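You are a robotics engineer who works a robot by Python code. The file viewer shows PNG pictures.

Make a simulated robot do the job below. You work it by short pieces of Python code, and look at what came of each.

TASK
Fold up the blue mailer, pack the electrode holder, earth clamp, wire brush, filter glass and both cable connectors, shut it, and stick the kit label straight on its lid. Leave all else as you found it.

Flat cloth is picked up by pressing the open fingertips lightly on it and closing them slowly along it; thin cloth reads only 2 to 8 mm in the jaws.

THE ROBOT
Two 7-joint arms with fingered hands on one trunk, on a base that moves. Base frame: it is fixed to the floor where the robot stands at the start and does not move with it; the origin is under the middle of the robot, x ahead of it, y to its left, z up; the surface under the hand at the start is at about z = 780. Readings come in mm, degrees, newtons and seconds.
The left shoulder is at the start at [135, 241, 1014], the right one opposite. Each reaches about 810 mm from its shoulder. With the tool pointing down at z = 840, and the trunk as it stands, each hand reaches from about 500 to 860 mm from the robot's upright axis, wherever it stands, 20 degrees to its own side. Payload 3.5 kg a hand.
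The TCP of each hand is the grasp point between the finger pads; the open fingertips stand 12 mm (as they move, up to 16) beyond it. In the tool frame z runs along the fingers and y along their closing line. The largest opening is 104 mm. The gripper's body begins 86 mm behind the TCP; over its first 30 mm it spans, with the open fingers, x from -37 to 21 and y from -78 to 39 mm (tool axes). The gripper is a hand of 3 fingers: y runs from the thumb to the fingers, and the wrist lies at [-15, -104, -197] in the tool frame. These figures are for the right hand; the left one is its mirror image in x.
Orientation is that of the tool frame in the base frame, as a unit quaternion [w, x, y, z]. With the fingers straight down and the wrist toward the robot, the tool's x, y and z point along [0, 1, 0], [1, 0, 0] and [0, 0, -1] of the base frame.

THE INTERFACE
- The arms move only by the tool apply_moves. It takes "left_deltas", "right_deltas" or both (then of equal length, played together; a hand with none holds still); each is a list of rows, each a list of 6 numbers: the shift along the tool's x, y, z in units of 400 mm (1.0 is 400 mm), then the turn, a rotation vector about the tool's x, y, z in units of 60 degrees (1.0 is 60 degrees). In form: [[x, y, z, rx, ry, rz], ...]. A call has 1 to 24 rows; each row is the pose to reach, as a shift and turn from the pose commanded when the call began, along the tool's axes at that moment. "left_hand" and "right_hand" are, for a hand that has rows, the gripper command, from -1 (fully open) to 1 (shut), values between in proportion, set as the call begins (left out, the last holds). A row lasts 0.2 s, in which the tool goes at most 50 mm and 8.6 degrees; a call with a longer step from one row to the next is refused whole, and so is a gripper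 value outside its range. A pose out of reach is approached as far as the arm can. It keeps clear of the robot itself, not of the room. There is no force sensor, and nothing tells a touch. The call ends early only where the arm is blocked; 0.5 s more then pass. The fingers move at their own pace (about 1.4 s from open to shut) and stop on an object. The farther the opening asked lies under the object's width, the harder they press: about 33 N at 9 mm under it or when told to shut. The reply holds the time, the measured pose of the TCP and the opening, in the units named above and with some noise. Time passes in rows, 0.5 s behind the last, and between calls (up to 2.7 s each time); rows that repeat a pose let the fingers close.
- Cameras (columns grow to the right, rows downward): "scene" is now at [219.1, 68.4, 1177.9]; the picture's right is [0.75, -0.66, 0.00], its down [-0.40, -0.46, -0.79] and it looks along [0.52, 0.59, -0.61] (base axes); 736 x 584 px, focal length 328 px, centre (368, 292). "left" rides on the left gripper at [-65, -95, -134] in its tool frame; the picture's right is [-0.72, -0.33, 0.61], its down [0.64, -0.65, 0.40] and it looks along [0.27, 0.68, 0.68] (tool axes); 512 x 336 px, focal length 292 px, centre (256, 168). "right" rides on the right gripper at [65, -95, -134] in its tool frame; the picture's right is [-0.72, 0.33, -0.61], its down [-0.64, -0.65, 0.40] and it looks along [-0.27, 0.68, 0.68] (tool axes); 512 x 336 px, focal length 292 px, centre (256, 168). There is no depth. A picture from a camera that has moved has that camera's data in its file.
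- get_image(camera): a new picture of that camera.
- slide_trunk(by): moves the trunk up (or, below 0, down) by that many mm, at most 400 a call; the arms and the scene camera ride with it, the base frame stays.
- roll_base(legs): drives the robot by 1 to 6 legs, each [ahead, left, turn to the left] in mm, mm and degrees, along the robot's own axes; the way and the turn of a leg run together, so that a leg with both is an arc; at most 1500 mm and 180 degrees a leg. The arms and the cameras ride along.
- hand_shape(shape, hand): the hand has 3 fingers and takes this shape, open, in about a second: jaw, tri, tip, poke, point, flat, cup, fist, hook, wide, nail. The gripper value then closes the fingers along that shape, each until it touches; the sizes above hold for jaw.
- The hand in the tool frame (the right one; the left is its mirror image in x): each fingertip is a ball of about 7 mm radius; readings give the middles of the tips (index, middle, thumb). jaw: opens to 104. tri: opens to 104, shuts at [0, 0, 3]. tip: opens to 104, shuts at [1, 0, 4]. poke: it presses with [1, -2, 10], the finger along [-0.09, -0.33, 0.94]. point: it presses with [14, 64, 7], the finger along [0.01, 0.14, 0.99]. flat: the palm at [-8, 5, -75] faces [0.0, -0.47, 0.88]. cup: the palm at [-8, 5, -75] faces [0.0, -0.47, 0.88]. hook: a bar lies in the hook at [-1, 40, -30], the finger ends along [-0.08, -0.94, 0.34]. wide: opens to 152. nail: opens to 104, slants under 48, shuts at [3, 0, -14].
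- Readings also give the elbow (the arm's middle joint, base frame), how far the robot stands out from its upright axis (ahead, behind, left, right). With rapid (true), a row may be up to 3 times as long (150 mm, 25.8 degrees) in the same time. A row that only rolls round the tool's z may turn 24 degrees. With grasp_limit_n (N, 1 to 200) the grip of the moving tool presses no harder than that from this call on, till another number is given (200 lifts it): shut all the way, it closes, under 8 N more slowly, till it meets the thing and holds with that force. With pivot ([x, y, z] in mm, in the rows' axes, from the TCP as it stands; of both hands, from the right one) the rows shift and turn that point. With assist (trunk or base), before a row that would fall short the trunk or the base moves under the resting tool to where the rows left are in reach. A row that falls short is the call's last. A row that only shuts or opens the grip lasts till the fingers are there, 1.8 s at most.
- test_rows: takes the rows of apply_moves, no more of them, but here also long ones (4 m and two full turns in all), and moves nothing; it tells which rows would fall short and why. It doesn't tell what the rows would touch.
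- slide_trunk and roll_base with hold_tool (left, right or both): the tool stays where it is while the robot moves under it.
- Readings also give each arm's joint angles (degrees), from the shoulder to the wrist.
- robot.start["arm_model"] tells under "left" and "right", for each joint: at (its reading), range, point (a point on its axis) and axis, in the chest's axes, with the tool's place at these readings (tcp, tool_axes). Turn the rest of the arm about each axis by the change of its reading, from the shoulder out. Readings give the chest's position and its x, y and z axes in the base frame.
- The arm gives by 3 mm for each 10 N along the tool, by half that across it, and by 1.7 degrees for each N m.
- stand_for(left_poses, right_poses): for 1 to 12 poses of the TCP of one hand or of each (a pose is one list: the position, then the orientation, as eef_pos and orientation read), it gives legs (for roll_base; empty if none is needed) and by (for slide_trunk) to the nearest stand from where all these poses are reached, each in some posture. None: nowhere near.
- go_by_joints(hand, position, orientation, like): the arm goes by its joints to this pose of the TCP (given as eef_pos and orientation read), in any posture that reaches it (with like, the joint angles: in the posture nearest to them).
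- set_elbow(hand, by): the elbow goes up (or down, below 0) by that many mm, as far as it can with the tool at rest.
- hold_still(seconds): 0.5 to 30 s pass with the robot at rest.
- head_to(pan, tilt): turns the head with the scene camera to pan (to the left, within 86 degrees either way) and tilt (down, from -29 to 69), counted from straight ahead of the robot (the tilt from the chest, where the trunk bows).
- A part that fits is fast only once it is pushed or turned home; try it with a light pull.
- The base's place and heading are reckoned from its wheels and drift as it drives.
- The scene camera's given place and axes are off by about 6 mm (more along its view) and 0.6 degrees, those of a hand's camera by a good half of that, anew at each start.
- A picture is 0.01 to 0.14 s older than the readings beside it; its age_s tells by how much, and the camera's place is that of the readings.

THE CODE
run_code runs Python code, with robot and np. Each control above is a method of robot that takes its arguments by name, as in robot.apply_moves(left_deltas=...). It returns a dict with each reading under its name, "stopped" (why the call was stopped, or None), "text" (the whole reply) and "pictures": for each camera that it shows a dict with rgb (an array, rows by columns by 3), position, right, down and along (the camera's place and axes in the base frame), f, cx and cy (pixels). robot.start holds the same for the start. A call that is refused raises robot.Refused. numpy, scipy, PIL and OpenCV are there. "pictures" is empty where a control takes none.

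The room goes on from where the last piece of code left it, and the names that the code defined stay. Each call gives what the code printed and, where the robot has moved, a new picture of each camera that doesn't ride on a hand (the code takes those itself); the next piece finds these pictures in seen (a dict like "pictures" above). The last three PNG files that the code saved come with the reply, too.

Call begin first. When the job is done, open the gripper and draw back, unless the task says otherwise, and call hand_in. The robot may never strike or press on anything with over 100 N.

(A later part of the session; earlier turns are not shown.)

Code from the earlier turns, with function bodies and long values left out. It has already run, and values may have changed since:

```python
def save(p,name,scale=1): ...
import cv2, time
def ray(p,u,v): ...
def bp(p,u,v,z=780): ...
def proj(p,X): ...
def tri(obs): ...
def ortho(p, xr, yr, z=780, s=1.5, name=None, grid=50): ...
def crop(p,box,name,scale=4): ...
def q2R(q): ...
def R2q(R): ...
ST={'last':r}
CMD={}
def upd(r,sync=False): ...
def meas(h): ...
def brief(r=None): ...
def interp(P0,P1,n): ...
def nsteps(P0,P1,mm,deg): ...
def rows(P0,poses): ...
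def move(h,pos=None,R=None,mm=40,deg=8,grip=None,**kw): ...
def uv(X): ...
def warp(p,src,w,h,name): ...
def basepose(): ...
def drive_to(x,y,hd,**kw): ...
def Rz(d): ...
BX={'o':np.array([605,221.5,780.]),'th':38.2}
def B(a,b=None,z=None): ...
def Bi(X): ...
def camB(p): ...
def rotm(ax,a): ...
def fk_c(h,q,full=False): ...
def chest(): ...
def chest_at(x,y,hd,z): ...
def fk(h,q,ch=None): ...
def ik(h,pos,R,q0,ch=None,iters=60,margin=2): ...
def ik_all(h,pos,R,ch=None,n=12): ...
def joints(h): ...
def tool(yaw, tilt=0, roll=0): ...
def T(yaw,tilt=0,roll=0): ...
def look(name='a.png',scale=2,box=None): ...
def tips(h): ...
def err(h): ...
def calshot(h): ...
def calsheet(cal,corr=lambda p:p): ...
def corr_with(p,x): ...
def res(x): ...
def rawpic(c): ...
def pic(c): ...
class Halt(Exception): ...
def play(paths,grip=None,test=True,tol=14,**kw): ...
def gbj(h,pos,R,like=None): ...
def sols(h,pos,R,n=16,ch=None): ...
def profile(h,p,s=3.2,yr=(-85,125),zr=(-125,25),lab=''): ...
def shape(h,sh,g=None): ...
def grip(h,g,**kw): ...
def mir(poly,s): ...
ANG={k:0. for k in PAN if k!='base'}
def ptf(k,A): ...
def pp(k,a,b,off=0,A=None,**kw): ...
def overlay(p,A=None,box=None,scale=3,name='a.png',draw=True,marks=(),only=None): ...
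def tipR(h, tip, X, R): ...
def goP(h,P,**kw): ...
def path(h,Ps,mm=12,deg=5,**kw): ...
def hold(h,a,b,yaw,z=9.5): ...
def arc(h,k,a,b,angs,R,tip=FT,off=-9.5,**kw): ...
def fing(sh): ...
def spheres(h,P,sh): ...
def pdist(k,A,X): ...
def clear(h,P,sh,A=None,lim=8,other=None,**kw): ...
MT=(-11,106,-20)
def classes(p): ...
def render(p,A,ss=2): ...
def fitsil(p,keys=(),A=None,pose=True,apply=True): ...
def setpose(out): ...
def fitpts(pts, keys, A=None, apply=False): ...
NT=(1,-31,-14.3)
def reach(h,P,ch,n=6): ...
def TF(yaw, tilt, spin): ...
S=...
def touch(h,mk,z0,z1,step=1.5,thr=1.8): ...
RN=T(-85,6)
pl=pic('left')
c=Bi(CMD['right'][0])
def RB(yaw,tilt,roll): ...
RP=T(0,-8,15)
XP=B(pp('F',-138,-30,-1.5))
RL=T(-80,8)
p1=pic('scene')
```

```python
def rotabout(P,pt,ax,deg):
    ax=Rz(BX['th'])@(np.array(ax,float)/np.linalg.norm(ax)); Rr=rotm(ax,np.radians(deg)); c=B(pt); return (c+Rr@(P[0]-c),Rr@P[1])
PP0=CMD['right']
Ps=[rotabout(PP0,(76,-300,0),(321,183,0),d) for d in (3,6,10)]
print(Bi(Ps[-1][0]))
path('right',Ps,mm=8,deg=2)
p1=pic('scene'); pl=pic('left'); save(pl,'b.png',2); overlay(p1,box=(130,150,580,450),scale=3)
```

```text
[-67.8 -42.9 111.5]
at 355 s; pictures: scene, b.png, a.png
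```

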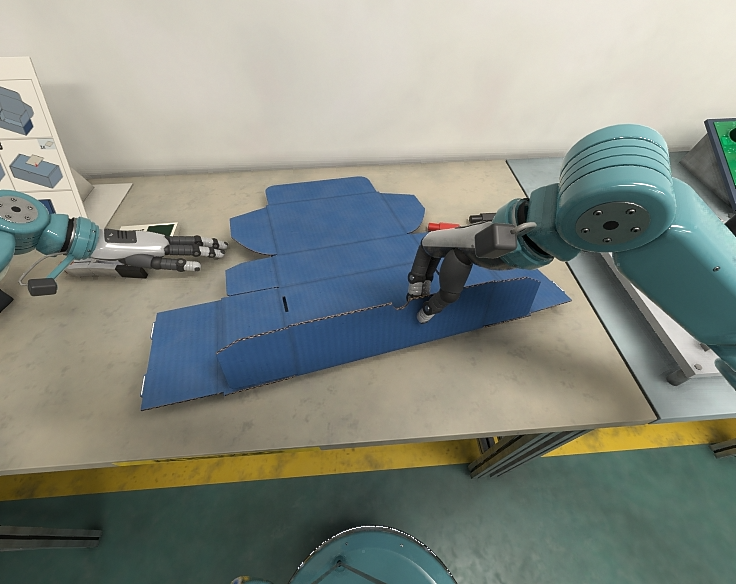

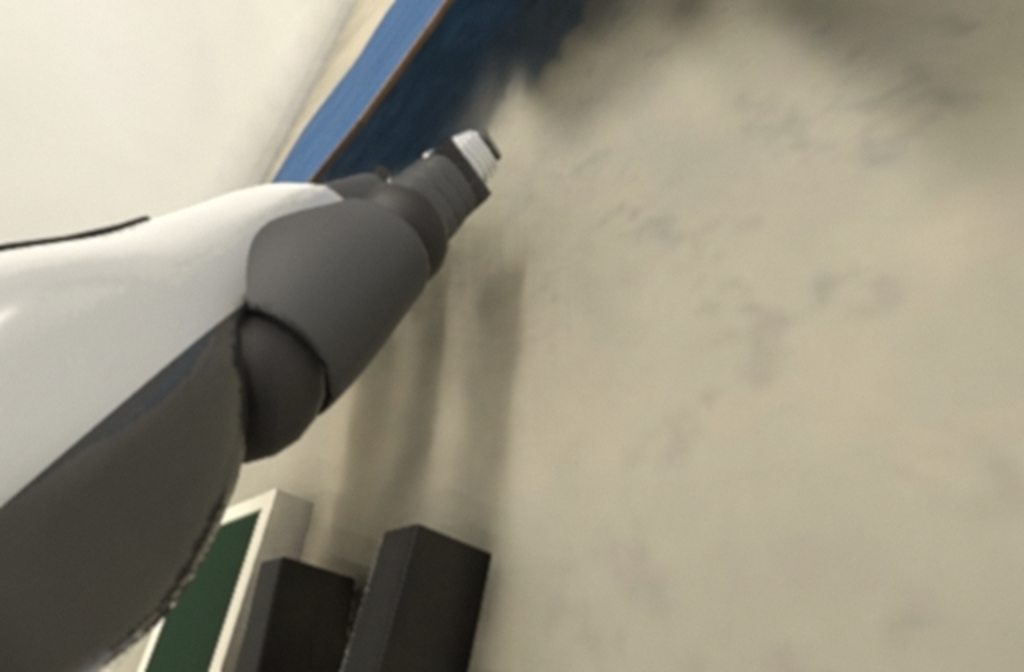

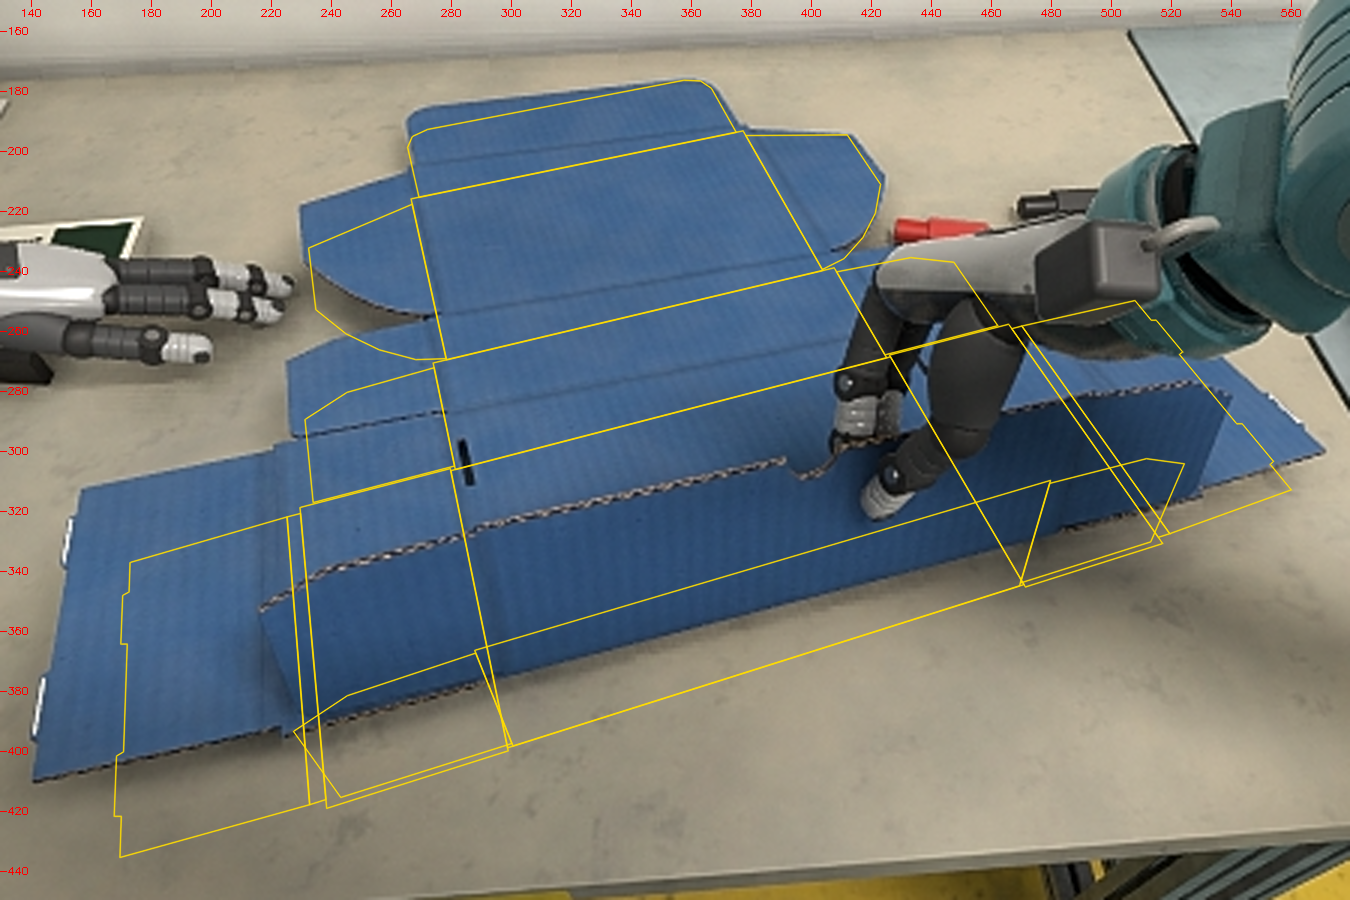

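```python
path('left',[tipR('left',MT,(252,158,10),RL)],mm=10)
path('right',Ps[1::-1]+[PP0],mm=8,deg=2)
grip('right',0.2); move('right',CMD['right'][0]+[0,0,90]); move('right',B(30,-10,140),T(85),grip=-1)
p1=pic('scene'); fitsil(p1,['K','wL','lid'],A=dict(ANG,K=5,wL=8)); overlay(p1,box=(130,150,580,450),scale=3)
```

```text
{'da': 9.2, 'db': -12.5, 'th': -7.5, 'K': -5.1, 'wL': 3.1, 'lid': 7.1} 408
at 366 s; pictures: scene, a.png
```

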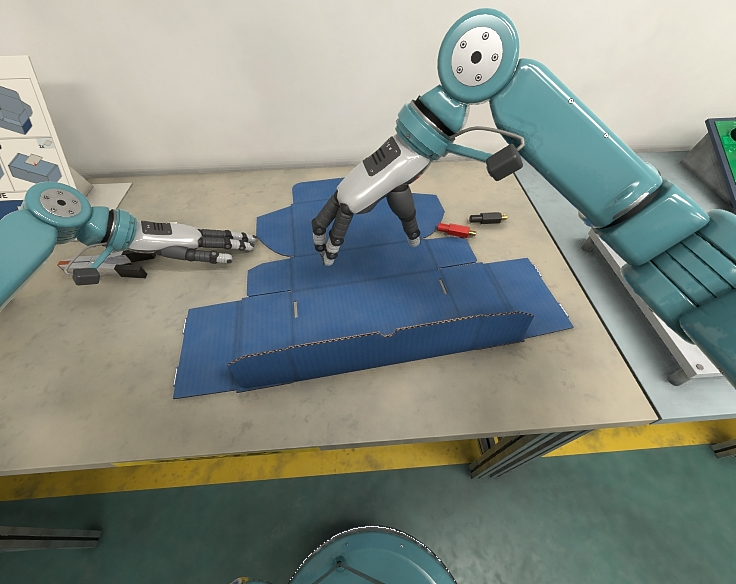

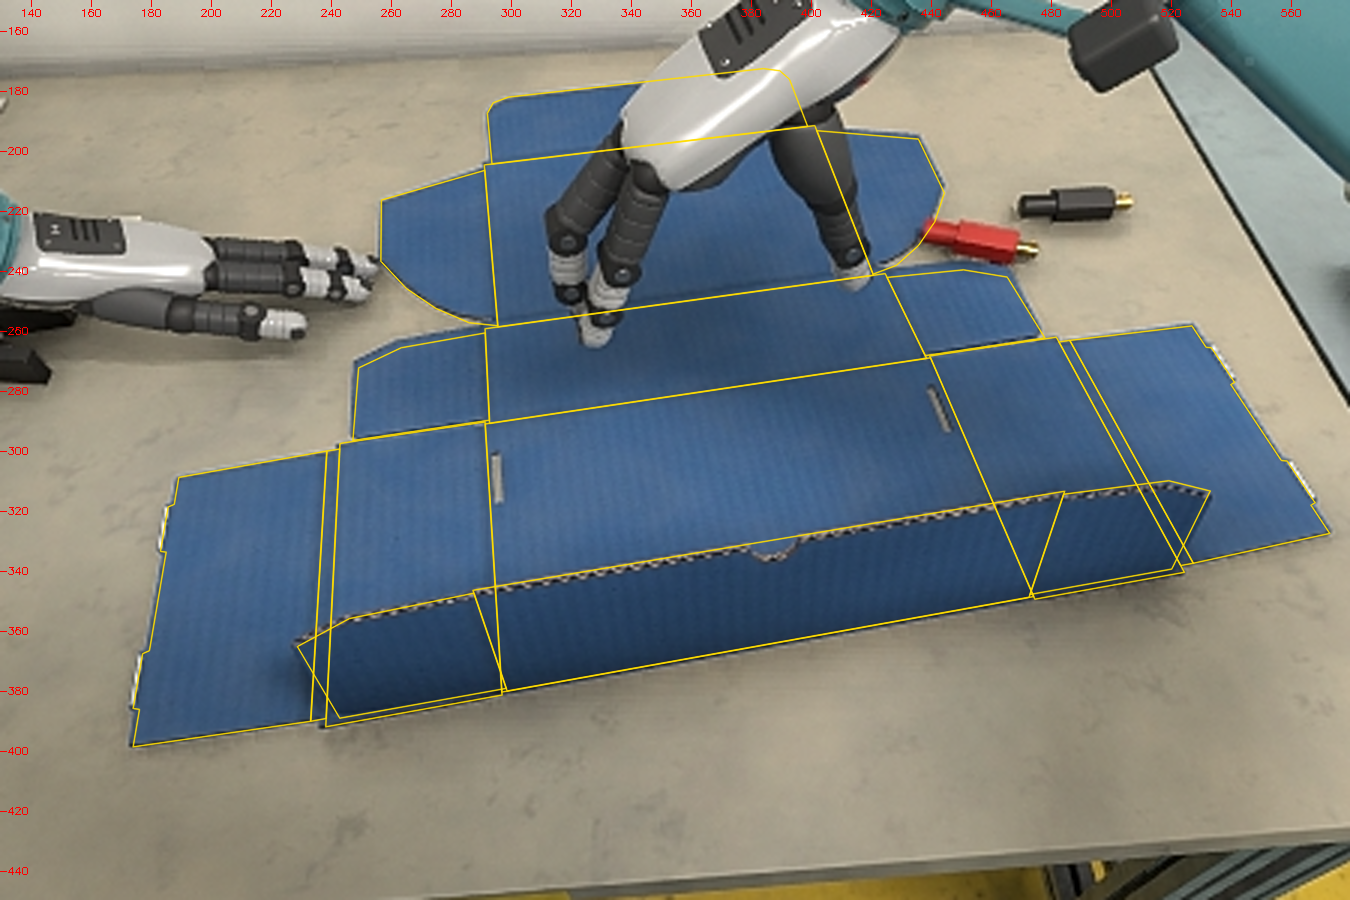

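```python
path('left',[tipR('left',MT,(250,230,40),T(-75,5)),tipR('left',MT,(200,260,130),T(-75,0))],mm=25)
shape('left','nail',0.1)
ANG.update(K=0,wL=0,lid=0); p1=pic('scene'); fitsil(p1,[]); print(uv(BX['o']),BX['th'])
RP=T(0,-8,15); XP=B(pp('F',-138,-30,-1.5))
move('right',XP+[0,0,70],RP,grip=0.2); move('right',XP,mm=15)
grip('right',1); upd(robot.hold_still(seconds=0.6)); print(tips('right'),err('right'))
move('right',B(Bi(XP)+[-22,12,0.5]),mm=5); PP0=CMD['right']
p1=pic('scene'); fitsil(p1,[],A=dict(ANG,da=-22,db=12)); overlay(p1,box=(130,150,580,450),scale=3); brief()
```

```text
{'da': -0.5, 'db': 0.2, 'th': 0.0} 141
[673. -31. 780.] 31.6
[[-69.7 -24.3  54.3]
 [-70.4 -35.7  53.1]
 [-82.7 -28.7  56.4]] (array([ 0.8, -0.5, -1. ]), array([ 0.1,  0.1, -0.2]))
{'da': -22.2, 'db': 13.5, 'th': 0.3} 769
t=383.0 stop=None base=[166.4, 77.6, 20.5]
 left: [577.4, 633.4, 888.4] q=[0.001, 0.918, 0.396, -0.001] w=44.5 nail j=[73.8, 55.5, -39.4, 71.8, 96.6, -86.8, -54.6] el=[261.0, 617.5, 1014.3]
 right: [556.3, 175.5, 837.6] q=[-0.147, 0.474, 0.868, 0.003] w=0.0 jaw j=[63.4, 32.0, -62.1, 137.4, 42.1, -95.7, 77.0] el=[597.5, -169.4, 925.6]
at 383 s; pictures: scene, a.png
```

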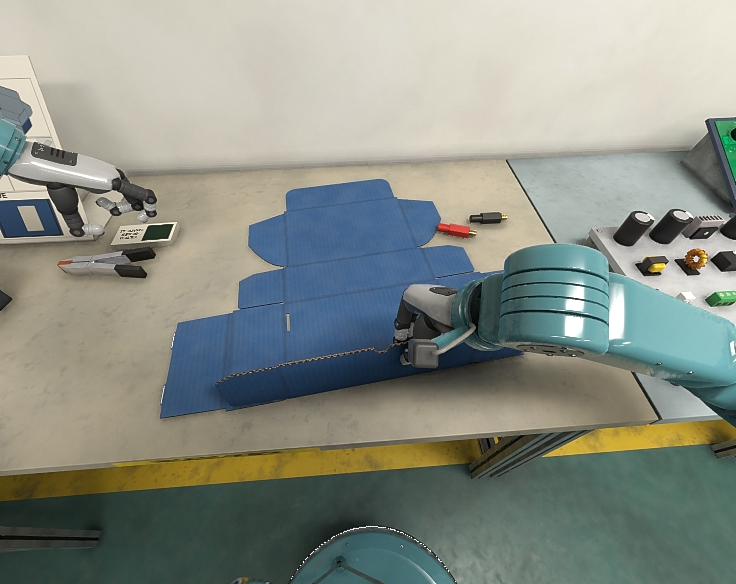

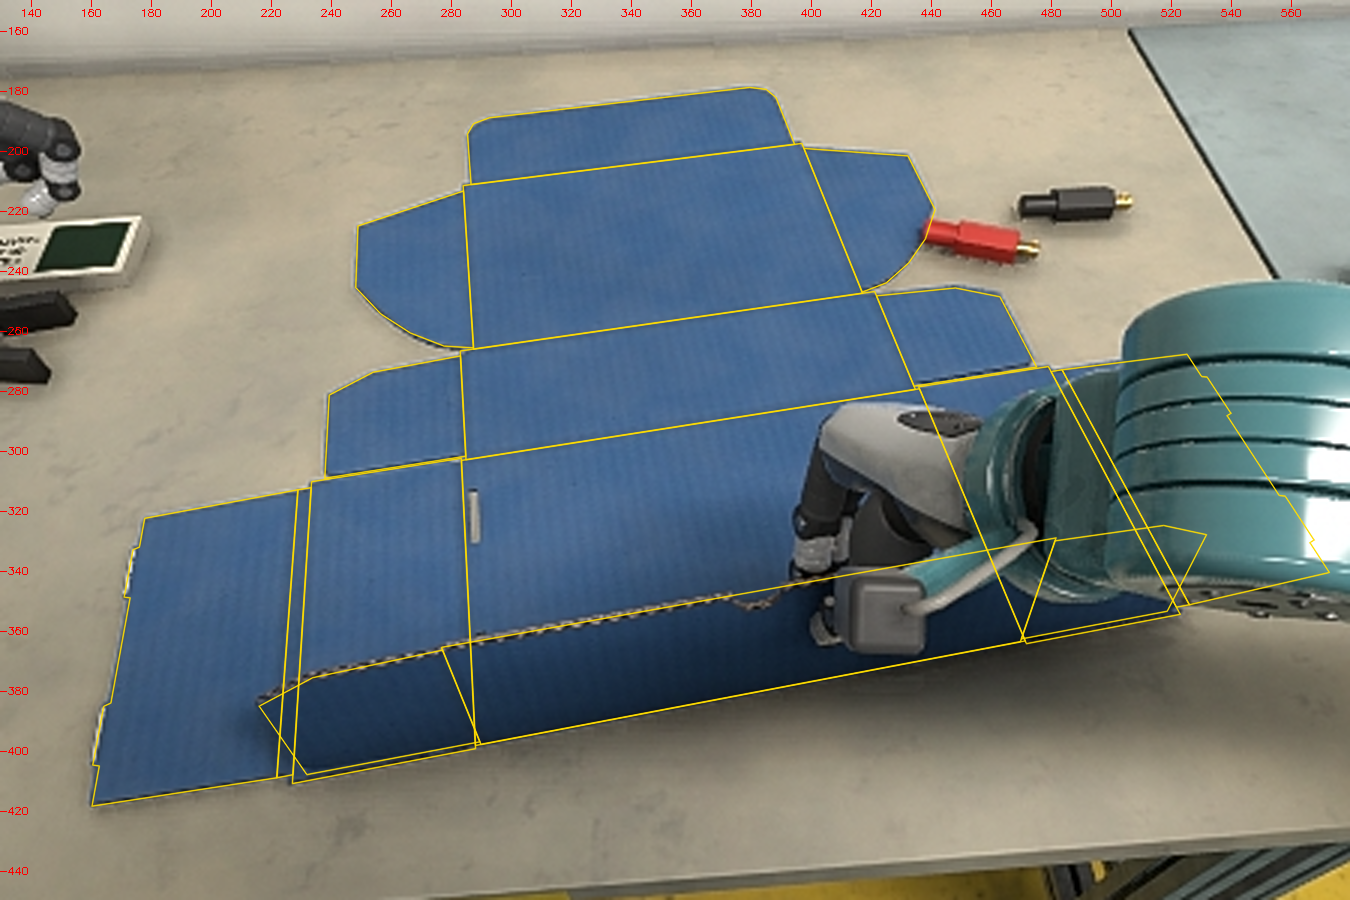

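```python
move('right',B(Bi(CMD['right'][0])+[0,16,0]),mm=5); PP0=CMD['right']
p1=pic('scene'); fitsil(p1,[],A=dict(ANG,db=16))
RN=T(-85,18)
P=tipR('left',NT,(255,208,13),RN); print(clear('left',P,'nail',lim=20))
path('left',[tipR('left',NT,(255,215,70),RN),P],mm=20); print(err('left'),tips('left'))
Ps=[rotabout(PP0,(76,-300,0),(321,183,0),d) for d in (3,6,8)]
path('right',Ps,mm=8,deg=2)
p1=pic('scene'); pl=pic('left'); save(pl,'b.png',2); overlay(p1,box=(170,180,330,300),scale=6)
```

```text
{'da': 0.0, 'db': 14.0, 'th': -1.8} 669
wL:thT:9 table:thM:2
Traceback (most recent call last):
  File "code50", line 6, in <module>
    path('left',[tipR('left',NT,(255,215,70),RN),P],mm=20); print(err('left'),tips('left'))
    ~~~~^^^^^^^^^^^^^^^^^^^^^^^^^^^^^^^^^^^^^^^^^^^^^^^^^^
  File "code21", line 7, in path
    return play({h:out},**kw)
  File "code16", line 10, in play
    raise Halt('REACH: '+t['text'][:700])
Halt: REACH: left hand would fall short: row 10, 11, 12, 13 (row 10: the arm is stretched; short by 6.0 mm and 1.0 degrees; the last pose is in reach with the trunk moved by -100.0 mm; with assist the robot looks for a place from which the rows are in reach)
left fingertips at the last pose, as now bent (base frame): [[746.0, 514.0, 811.0], [730.0, 554.0, 832.0], [713.0, 562.0, 792.0]]
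at 384 s; pictures: scene
```

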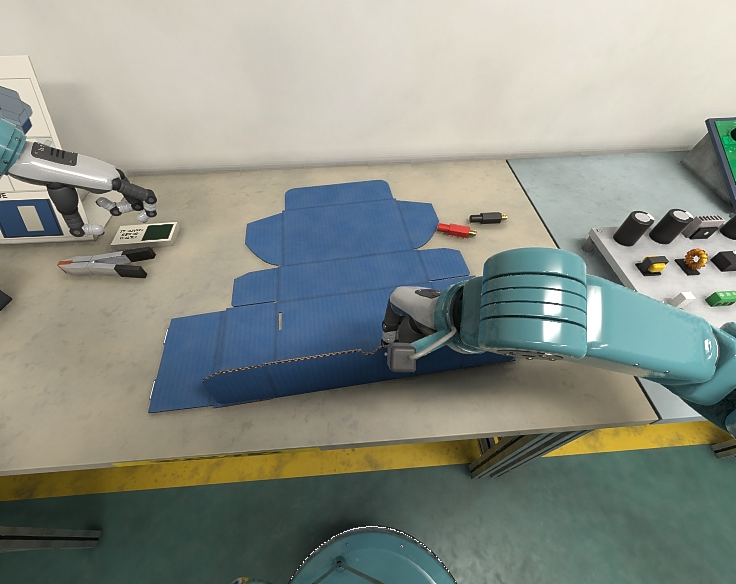

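```python
RN=T(-68,18)
P=tipR('left',NT,(245,208,13),RN); print(clear('left',P,'nail',lim=20),ik('left',*P,joints('left')))
path('left',[tipR('left',NT,(240,215,70),RN),P],mm=20); print(err('left'),tips('left'))
Ps=[rotabout(PP0,(76,-300,0),(321,183,0),d) for d in (3,6,8)]
path('right',Ps,mm=8,deg=2)
p1=pic('scene'); pl=pic('left'); save(pl,'b.png',2); overlay(p1,box=(170,180,330,300),scale=6)
```

```text
wL:thT:9 table:thM:2 (array([ 68.8,  31.2, -38.6,  50.3,  96.1, -62.4, -65.2]), np.float64(0.015171580127457002))
(array([-1.3, -0.7, -1. ]), array([ 0.1,  0.4, -0.2])) [[265.  152.7  30.8]
 [260.6 195.6  52.3]
 [245.1 207.2  11.9]]
at 389 s; pictures: scene, b.png, a.png
```

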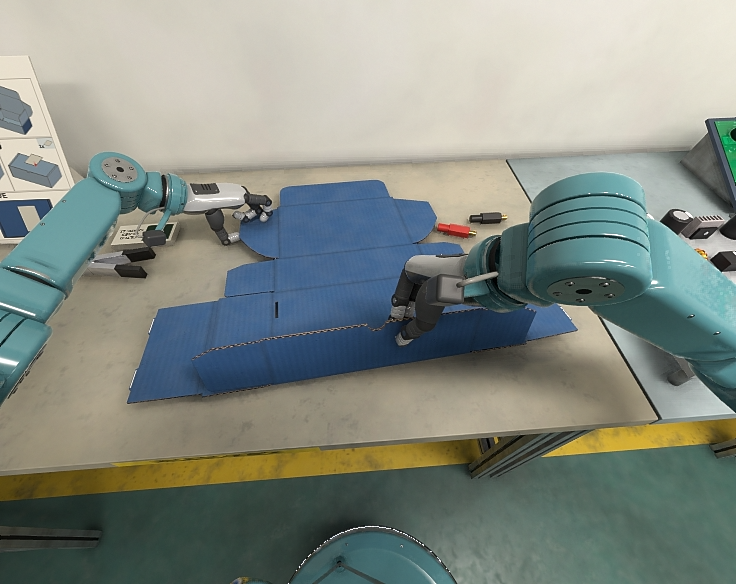

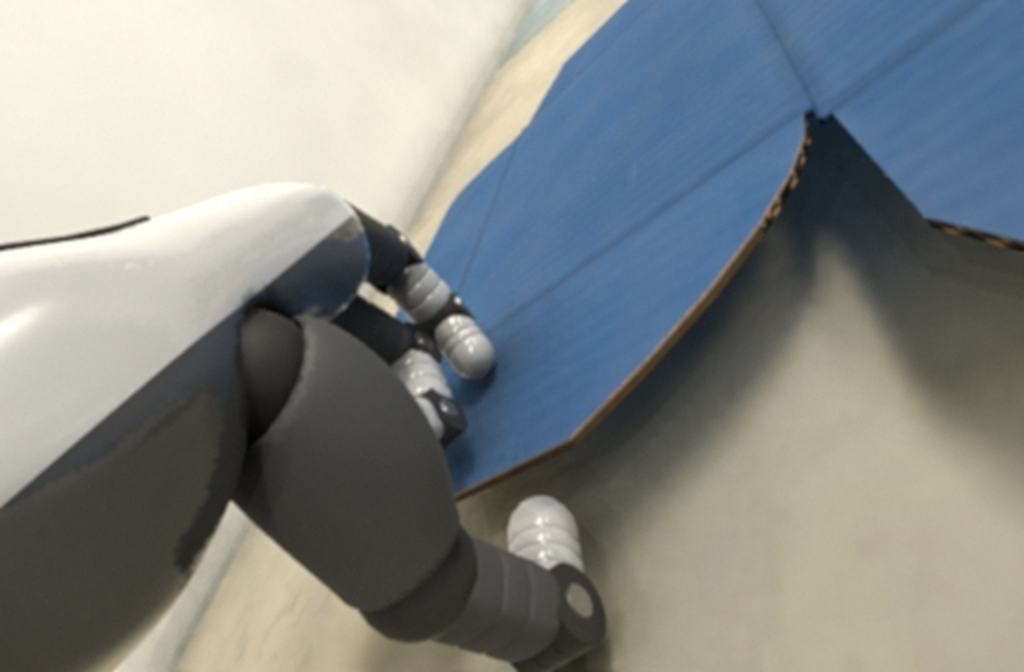

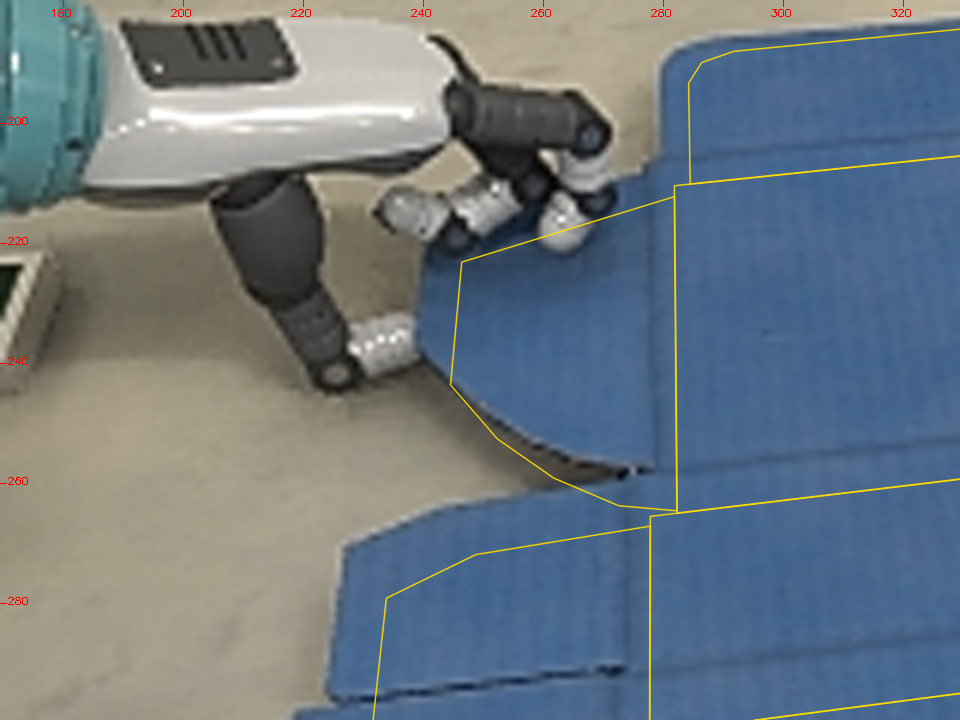

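```python
X,res_=tri([(p1,239.5,238.5),(pl,287,221)]); print(Bi(X),res_)
path('left',[tipR('left',NT,(254,181,12.5),RN)],mm=5)
save(pic('left'),'b.png',2)
path('right',Ps[1::-1]+[PP0],mm=8,deg=2)
grip('right',0.2); move('right',CMD['right'][0]+[0,0,90]); move('right',B(20,-10,140),T(85),grip=-1)
p1=pic('scene'); fitsil(p1,[],A=dict(ANG,K=4,wL=4,lid=2)); overlay(p1,dict(ANG,K=4,wL=4,lid=2),box=(130,150,580,450),scale=3); save(pic('left'),'c.png',2)
```

```text
[223.9 196.3  24.3] [0.4 0.4]
{'da': 2.0, 'db': 2.2, 'th': -0.3} 756
at 398 s; pictures: scene, b.png, a.png, c.png
```

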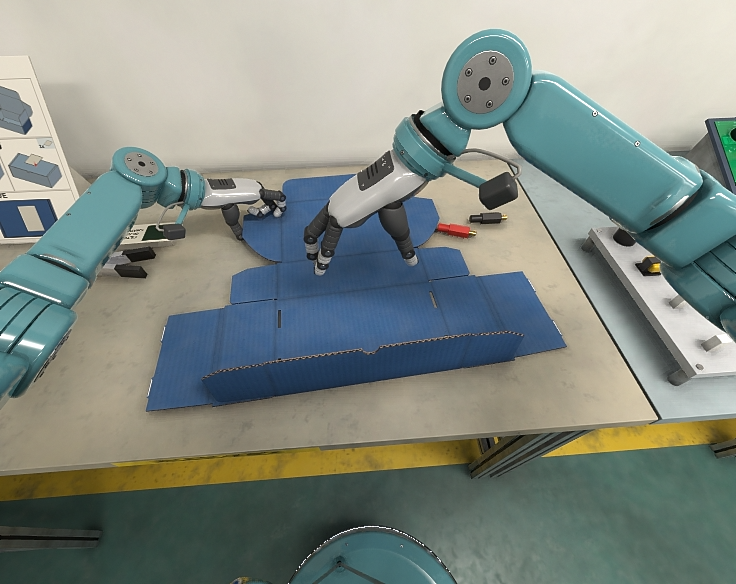

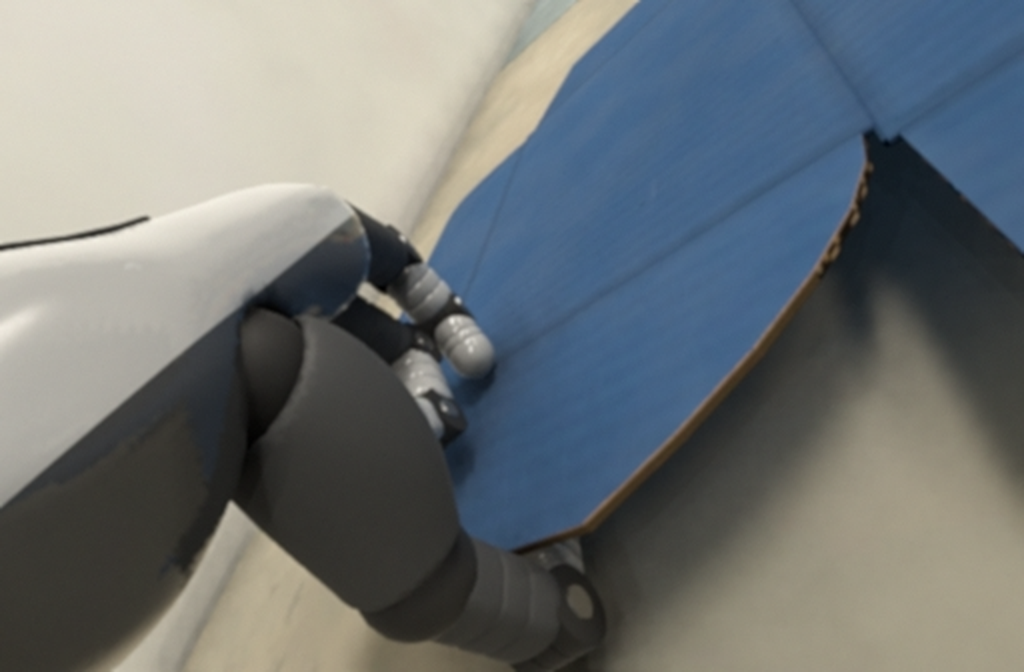

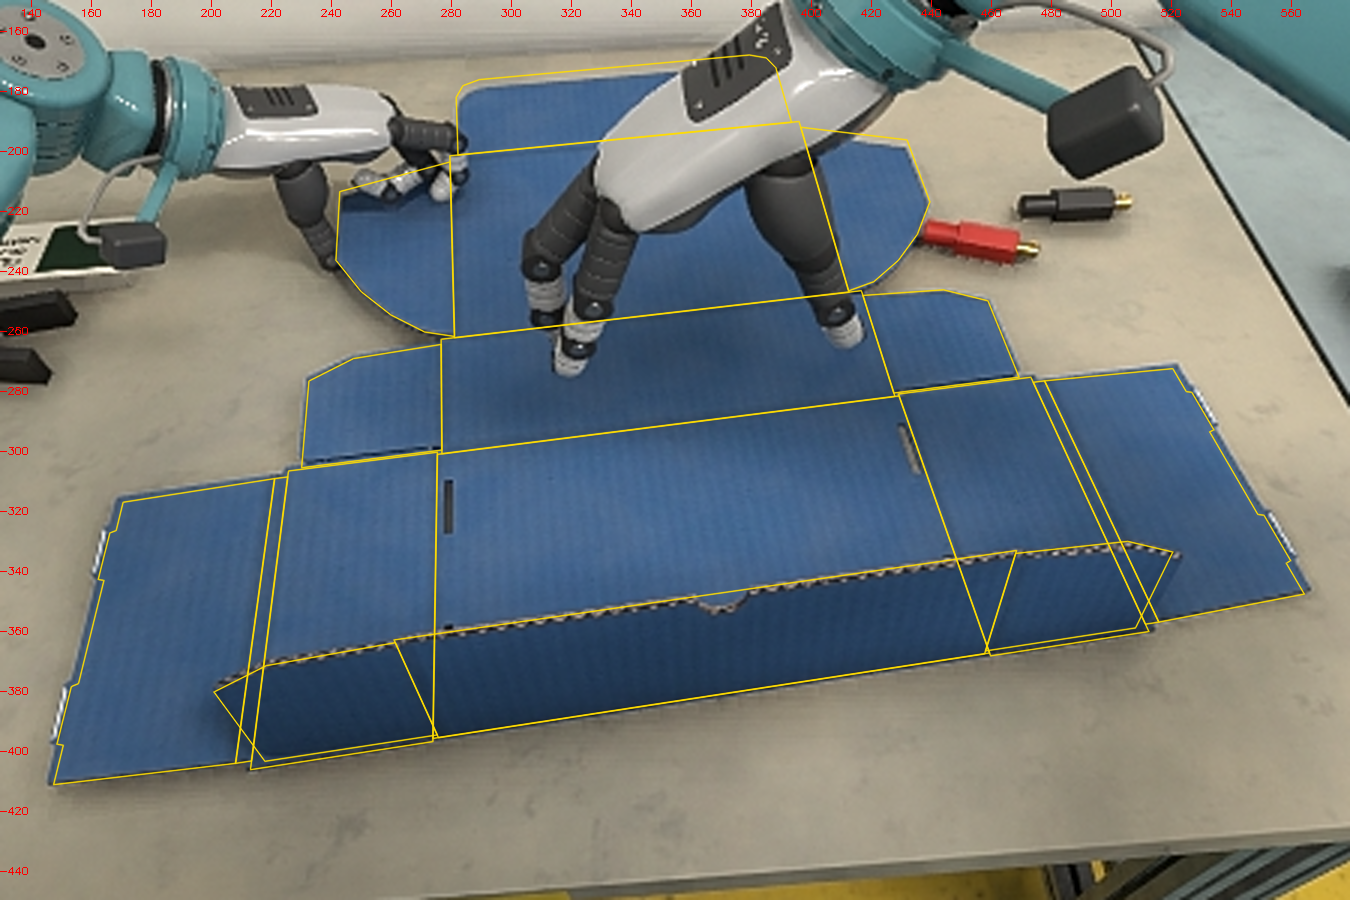

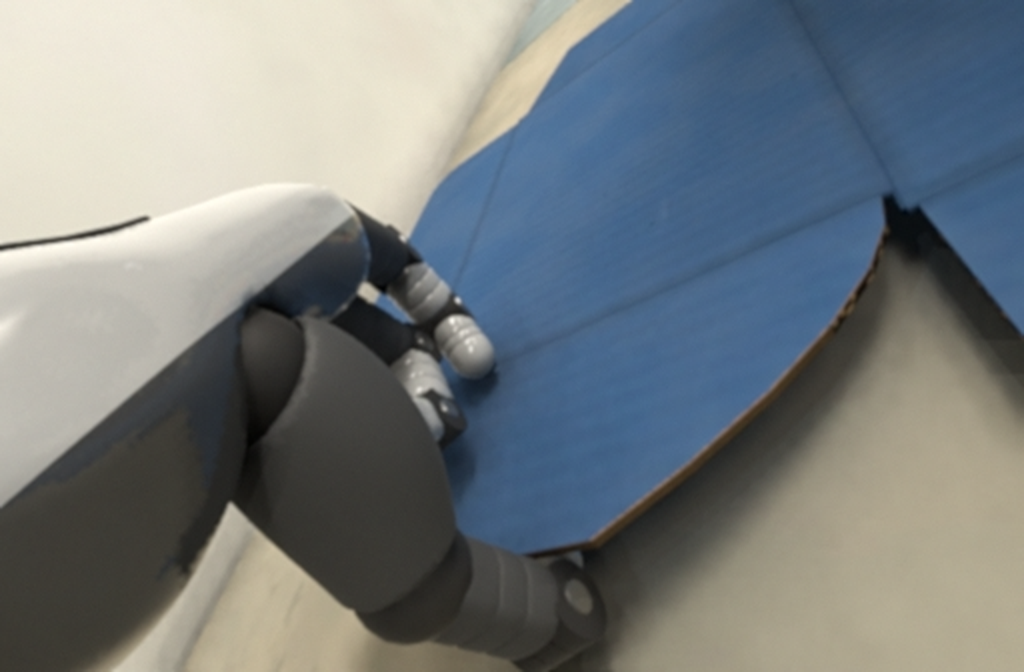

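```python
move('right',B(25,0,22)); move('right',B(25,0,5),mm=5); print(err('right'))
def Rbx(ax,deg): return rotm(Rz(BX['th'])@np.array(ax,float),np.radians(deg))
def lidpose(K):
    A=dict(ANG,K=K,lid=min(15,0.6*K),wL=min(15,0.65*K)); X=pp('wL',252,180,-10.5,A=A)
    R=Rbx((0,-1,0),0.75*max(0,K-5))@T(-68-0.35*K,18); return tipR('left',NT,X,R),A
q=joints('left')
for K in (5,10,20,30,40,50,58):
    P,A=lidpose(K); q,e=ik('left',*P,q); print(K,Bi(P[0]),q.round(),round(e,1),clear('left',P,'nail',A,other=(CMD['right'],-1)),'|',clear('right',CMD['right'],-1,A))
```

```text
(array([1.2, 0.3, 8. ]), array([ 1.3, -0.4, -0. ]))
5 [264.5 149.   10.8] [ 72.  25. -38.  42.  95. -64. -69.] 0.0 lid:idxT:1 wL:idxT:0 table:thM:4 | base:thT:-8 table:midT:-6
10 [260.4 149.   34.1] [ 71.  29. -38.  51.  94. -63. -67.] 0.1 lid:idxT:3 wL:idxT:2 | base:thT:-8 table:midT:-6
20 [242.6 148.4  77.6] [ 68.  35. -37.  68.  94. -62. -63.] 0.0 lid:idxT:7 wL:thT:2 | base:thT:-8 table:midT:-6
30 [220.4 147.7 108. ] [ 65.  40. -36.  81.  93. -60. -62.] 0.1 wL:thT:2 | base:thT:-8 table:midT:-6
40 [198.2 147.3 129.3] [ 62.  45. -34.  92.  92. -57. -63.] 0.0 wL:thT:2 | base:thT:-8 table:midT:-6
50 [172.7 147.  146.1] [ 58.  49. -32. 102.  90. -54. -64.] 0.0 wL:thT:2 | base:thT:-8 table:midT:-6
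58 [150.5 146.9 156.2] [ 55.  53. -31. 110.  89. -52. -65.] 0.0 wL:thT:2 | base:thT:-8 table:midT:-6
at 400 s; pictures: scene
```

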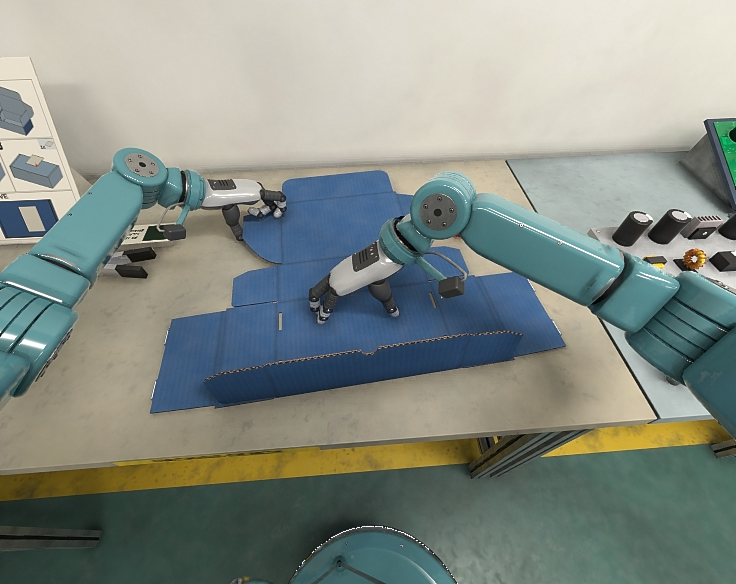

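```python
path('left',[lidpose(K)[0] for K in (5,10,20,30)],mm=10,deg=3)
p1=pic('scene'); A=lidpose(30)[1]; o=fitsil(p1,['K','lid','wL'],A=A,apply=False); save(pic('left'),'b.png',1.5)
path('left',[lidpose(K)[0] for K in (40,50,58)],mm=10,deg=3); print(err('left'),err('right'))
p1=pic('scene'); A=lidpose(58)[1]; overlay(p1,A,box=(100,50,620,450),scale=2.7); save(pic('left'),'c.png',1.5)
```

```text
{'da': -1.5, 'db': -2.2, 'th': 0.6, 'K': 28.9, 'lid': 9.4, 'wL': 2.2} 237
(array([-0. , -2.7,  0.2]), array([ 0.1,  0.2, -0.2])) (array([0.6, 2.1, 8.4]), array([ 1.3, -0.4, -0. ]))
at 411 s; pictures: scene, b.png, a.png, c.png
```

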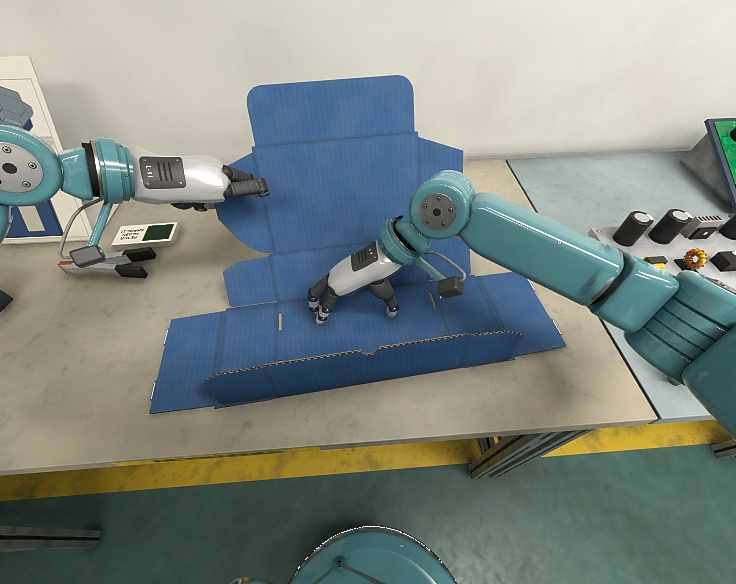

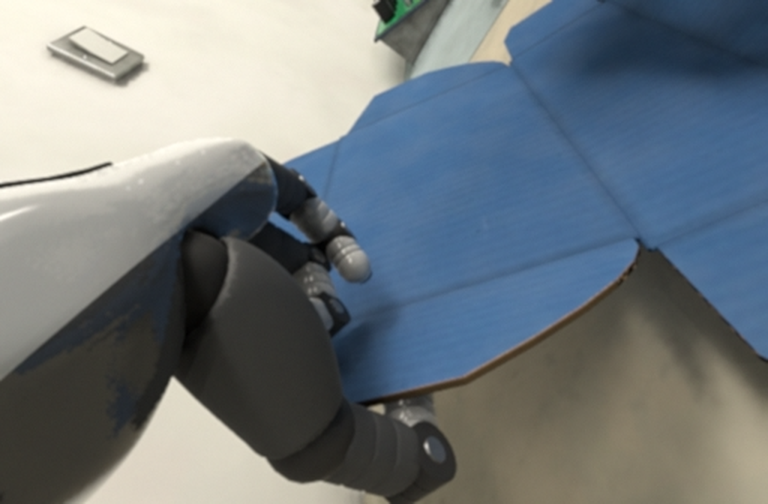

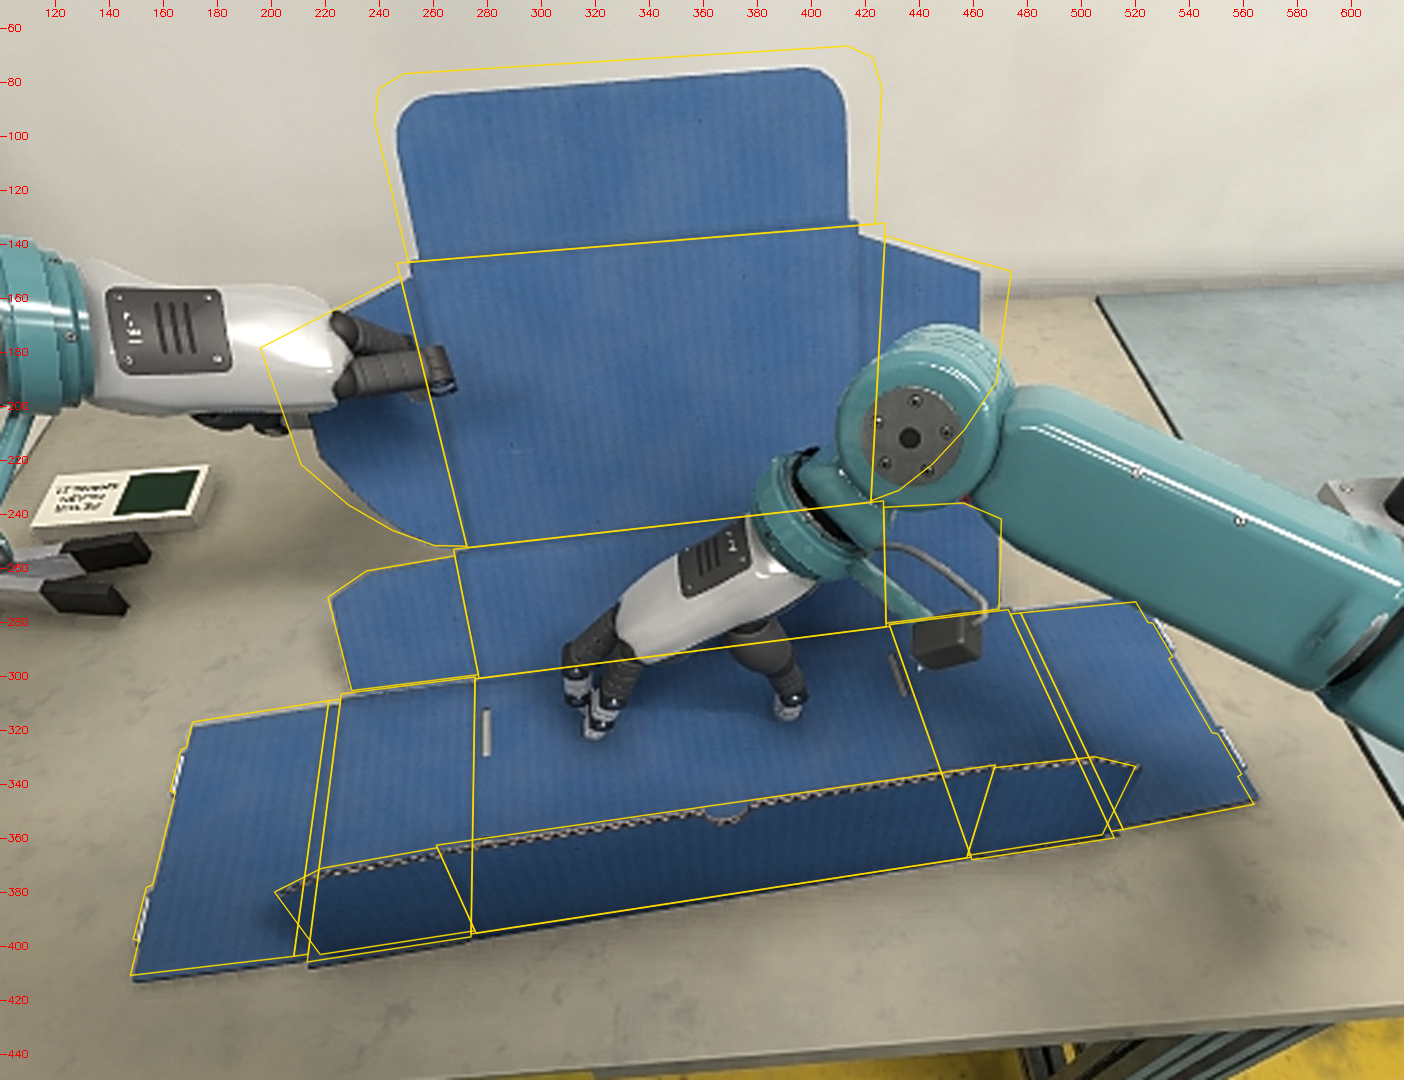

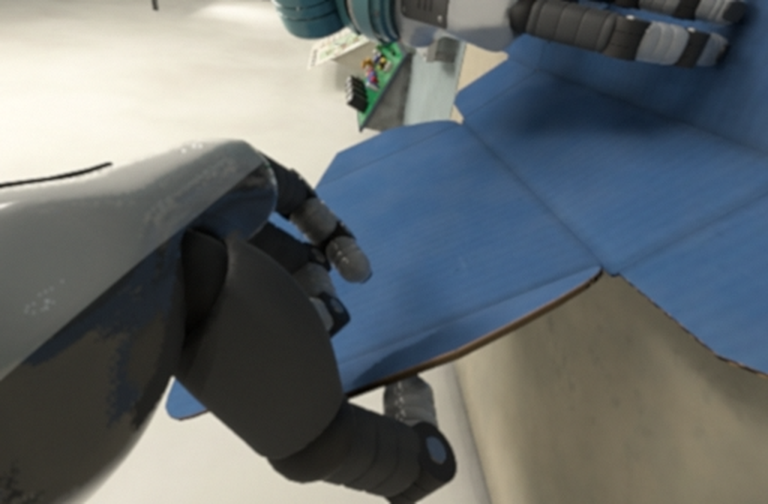

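```python
def classes(p):
    im=p['rgb'].astype(float); R_,G_,B_=im[...,0],im[...,1],im[...,2]
    box=(B_>R_*1.35+5)&(B_>G_*1.22)
    tab=((R_>B_*1.04)&(R_>90)&(R_<B_*1.5)&(G_>R_*0.88))
    tab=cv2.morphologyEx(tab.astype(np.uint8),cv2.MORPH_OPEN,np.ones((3,3),np.uint8))>0
    return box,tab
fitsil(p1,['K','lid','wL'],A=dict(ANG,K=56,lid=10,wL=30),apply=False)
path('left',[lidpose(K)[0] for K in (50,40,30,24)],mm=12,deg=4)
P=CMD['left']; path('left',[(B(Bi(P[0])+[0,50,0]),P[1]),tipR('left',NT,(170,290,130),T(-85,0))],mm=15)
shape('left','flat',-1)
p1=pic('scene'); fitsil(p1,['K','lid','wL','tuck'],A=dict(ANG,K=28,lid=0,wL=12)); overlay(p1,box=(100,50,620,450),scale=2.7)
```

```text
{'da': -1.0, 'db': -2.0, 'th': 0.8, 'K': 44.0, 'lid': 19.8, 'wL': 36.0} 1480
{'da': -1.5, 'db': -2.5, 'th': 0.6, 'K': 27.6, 'lid': 0.4, 'wL': 3.8, 'tuck': -7.5} 1228
at 423 s; pictures: scene, a.png
```

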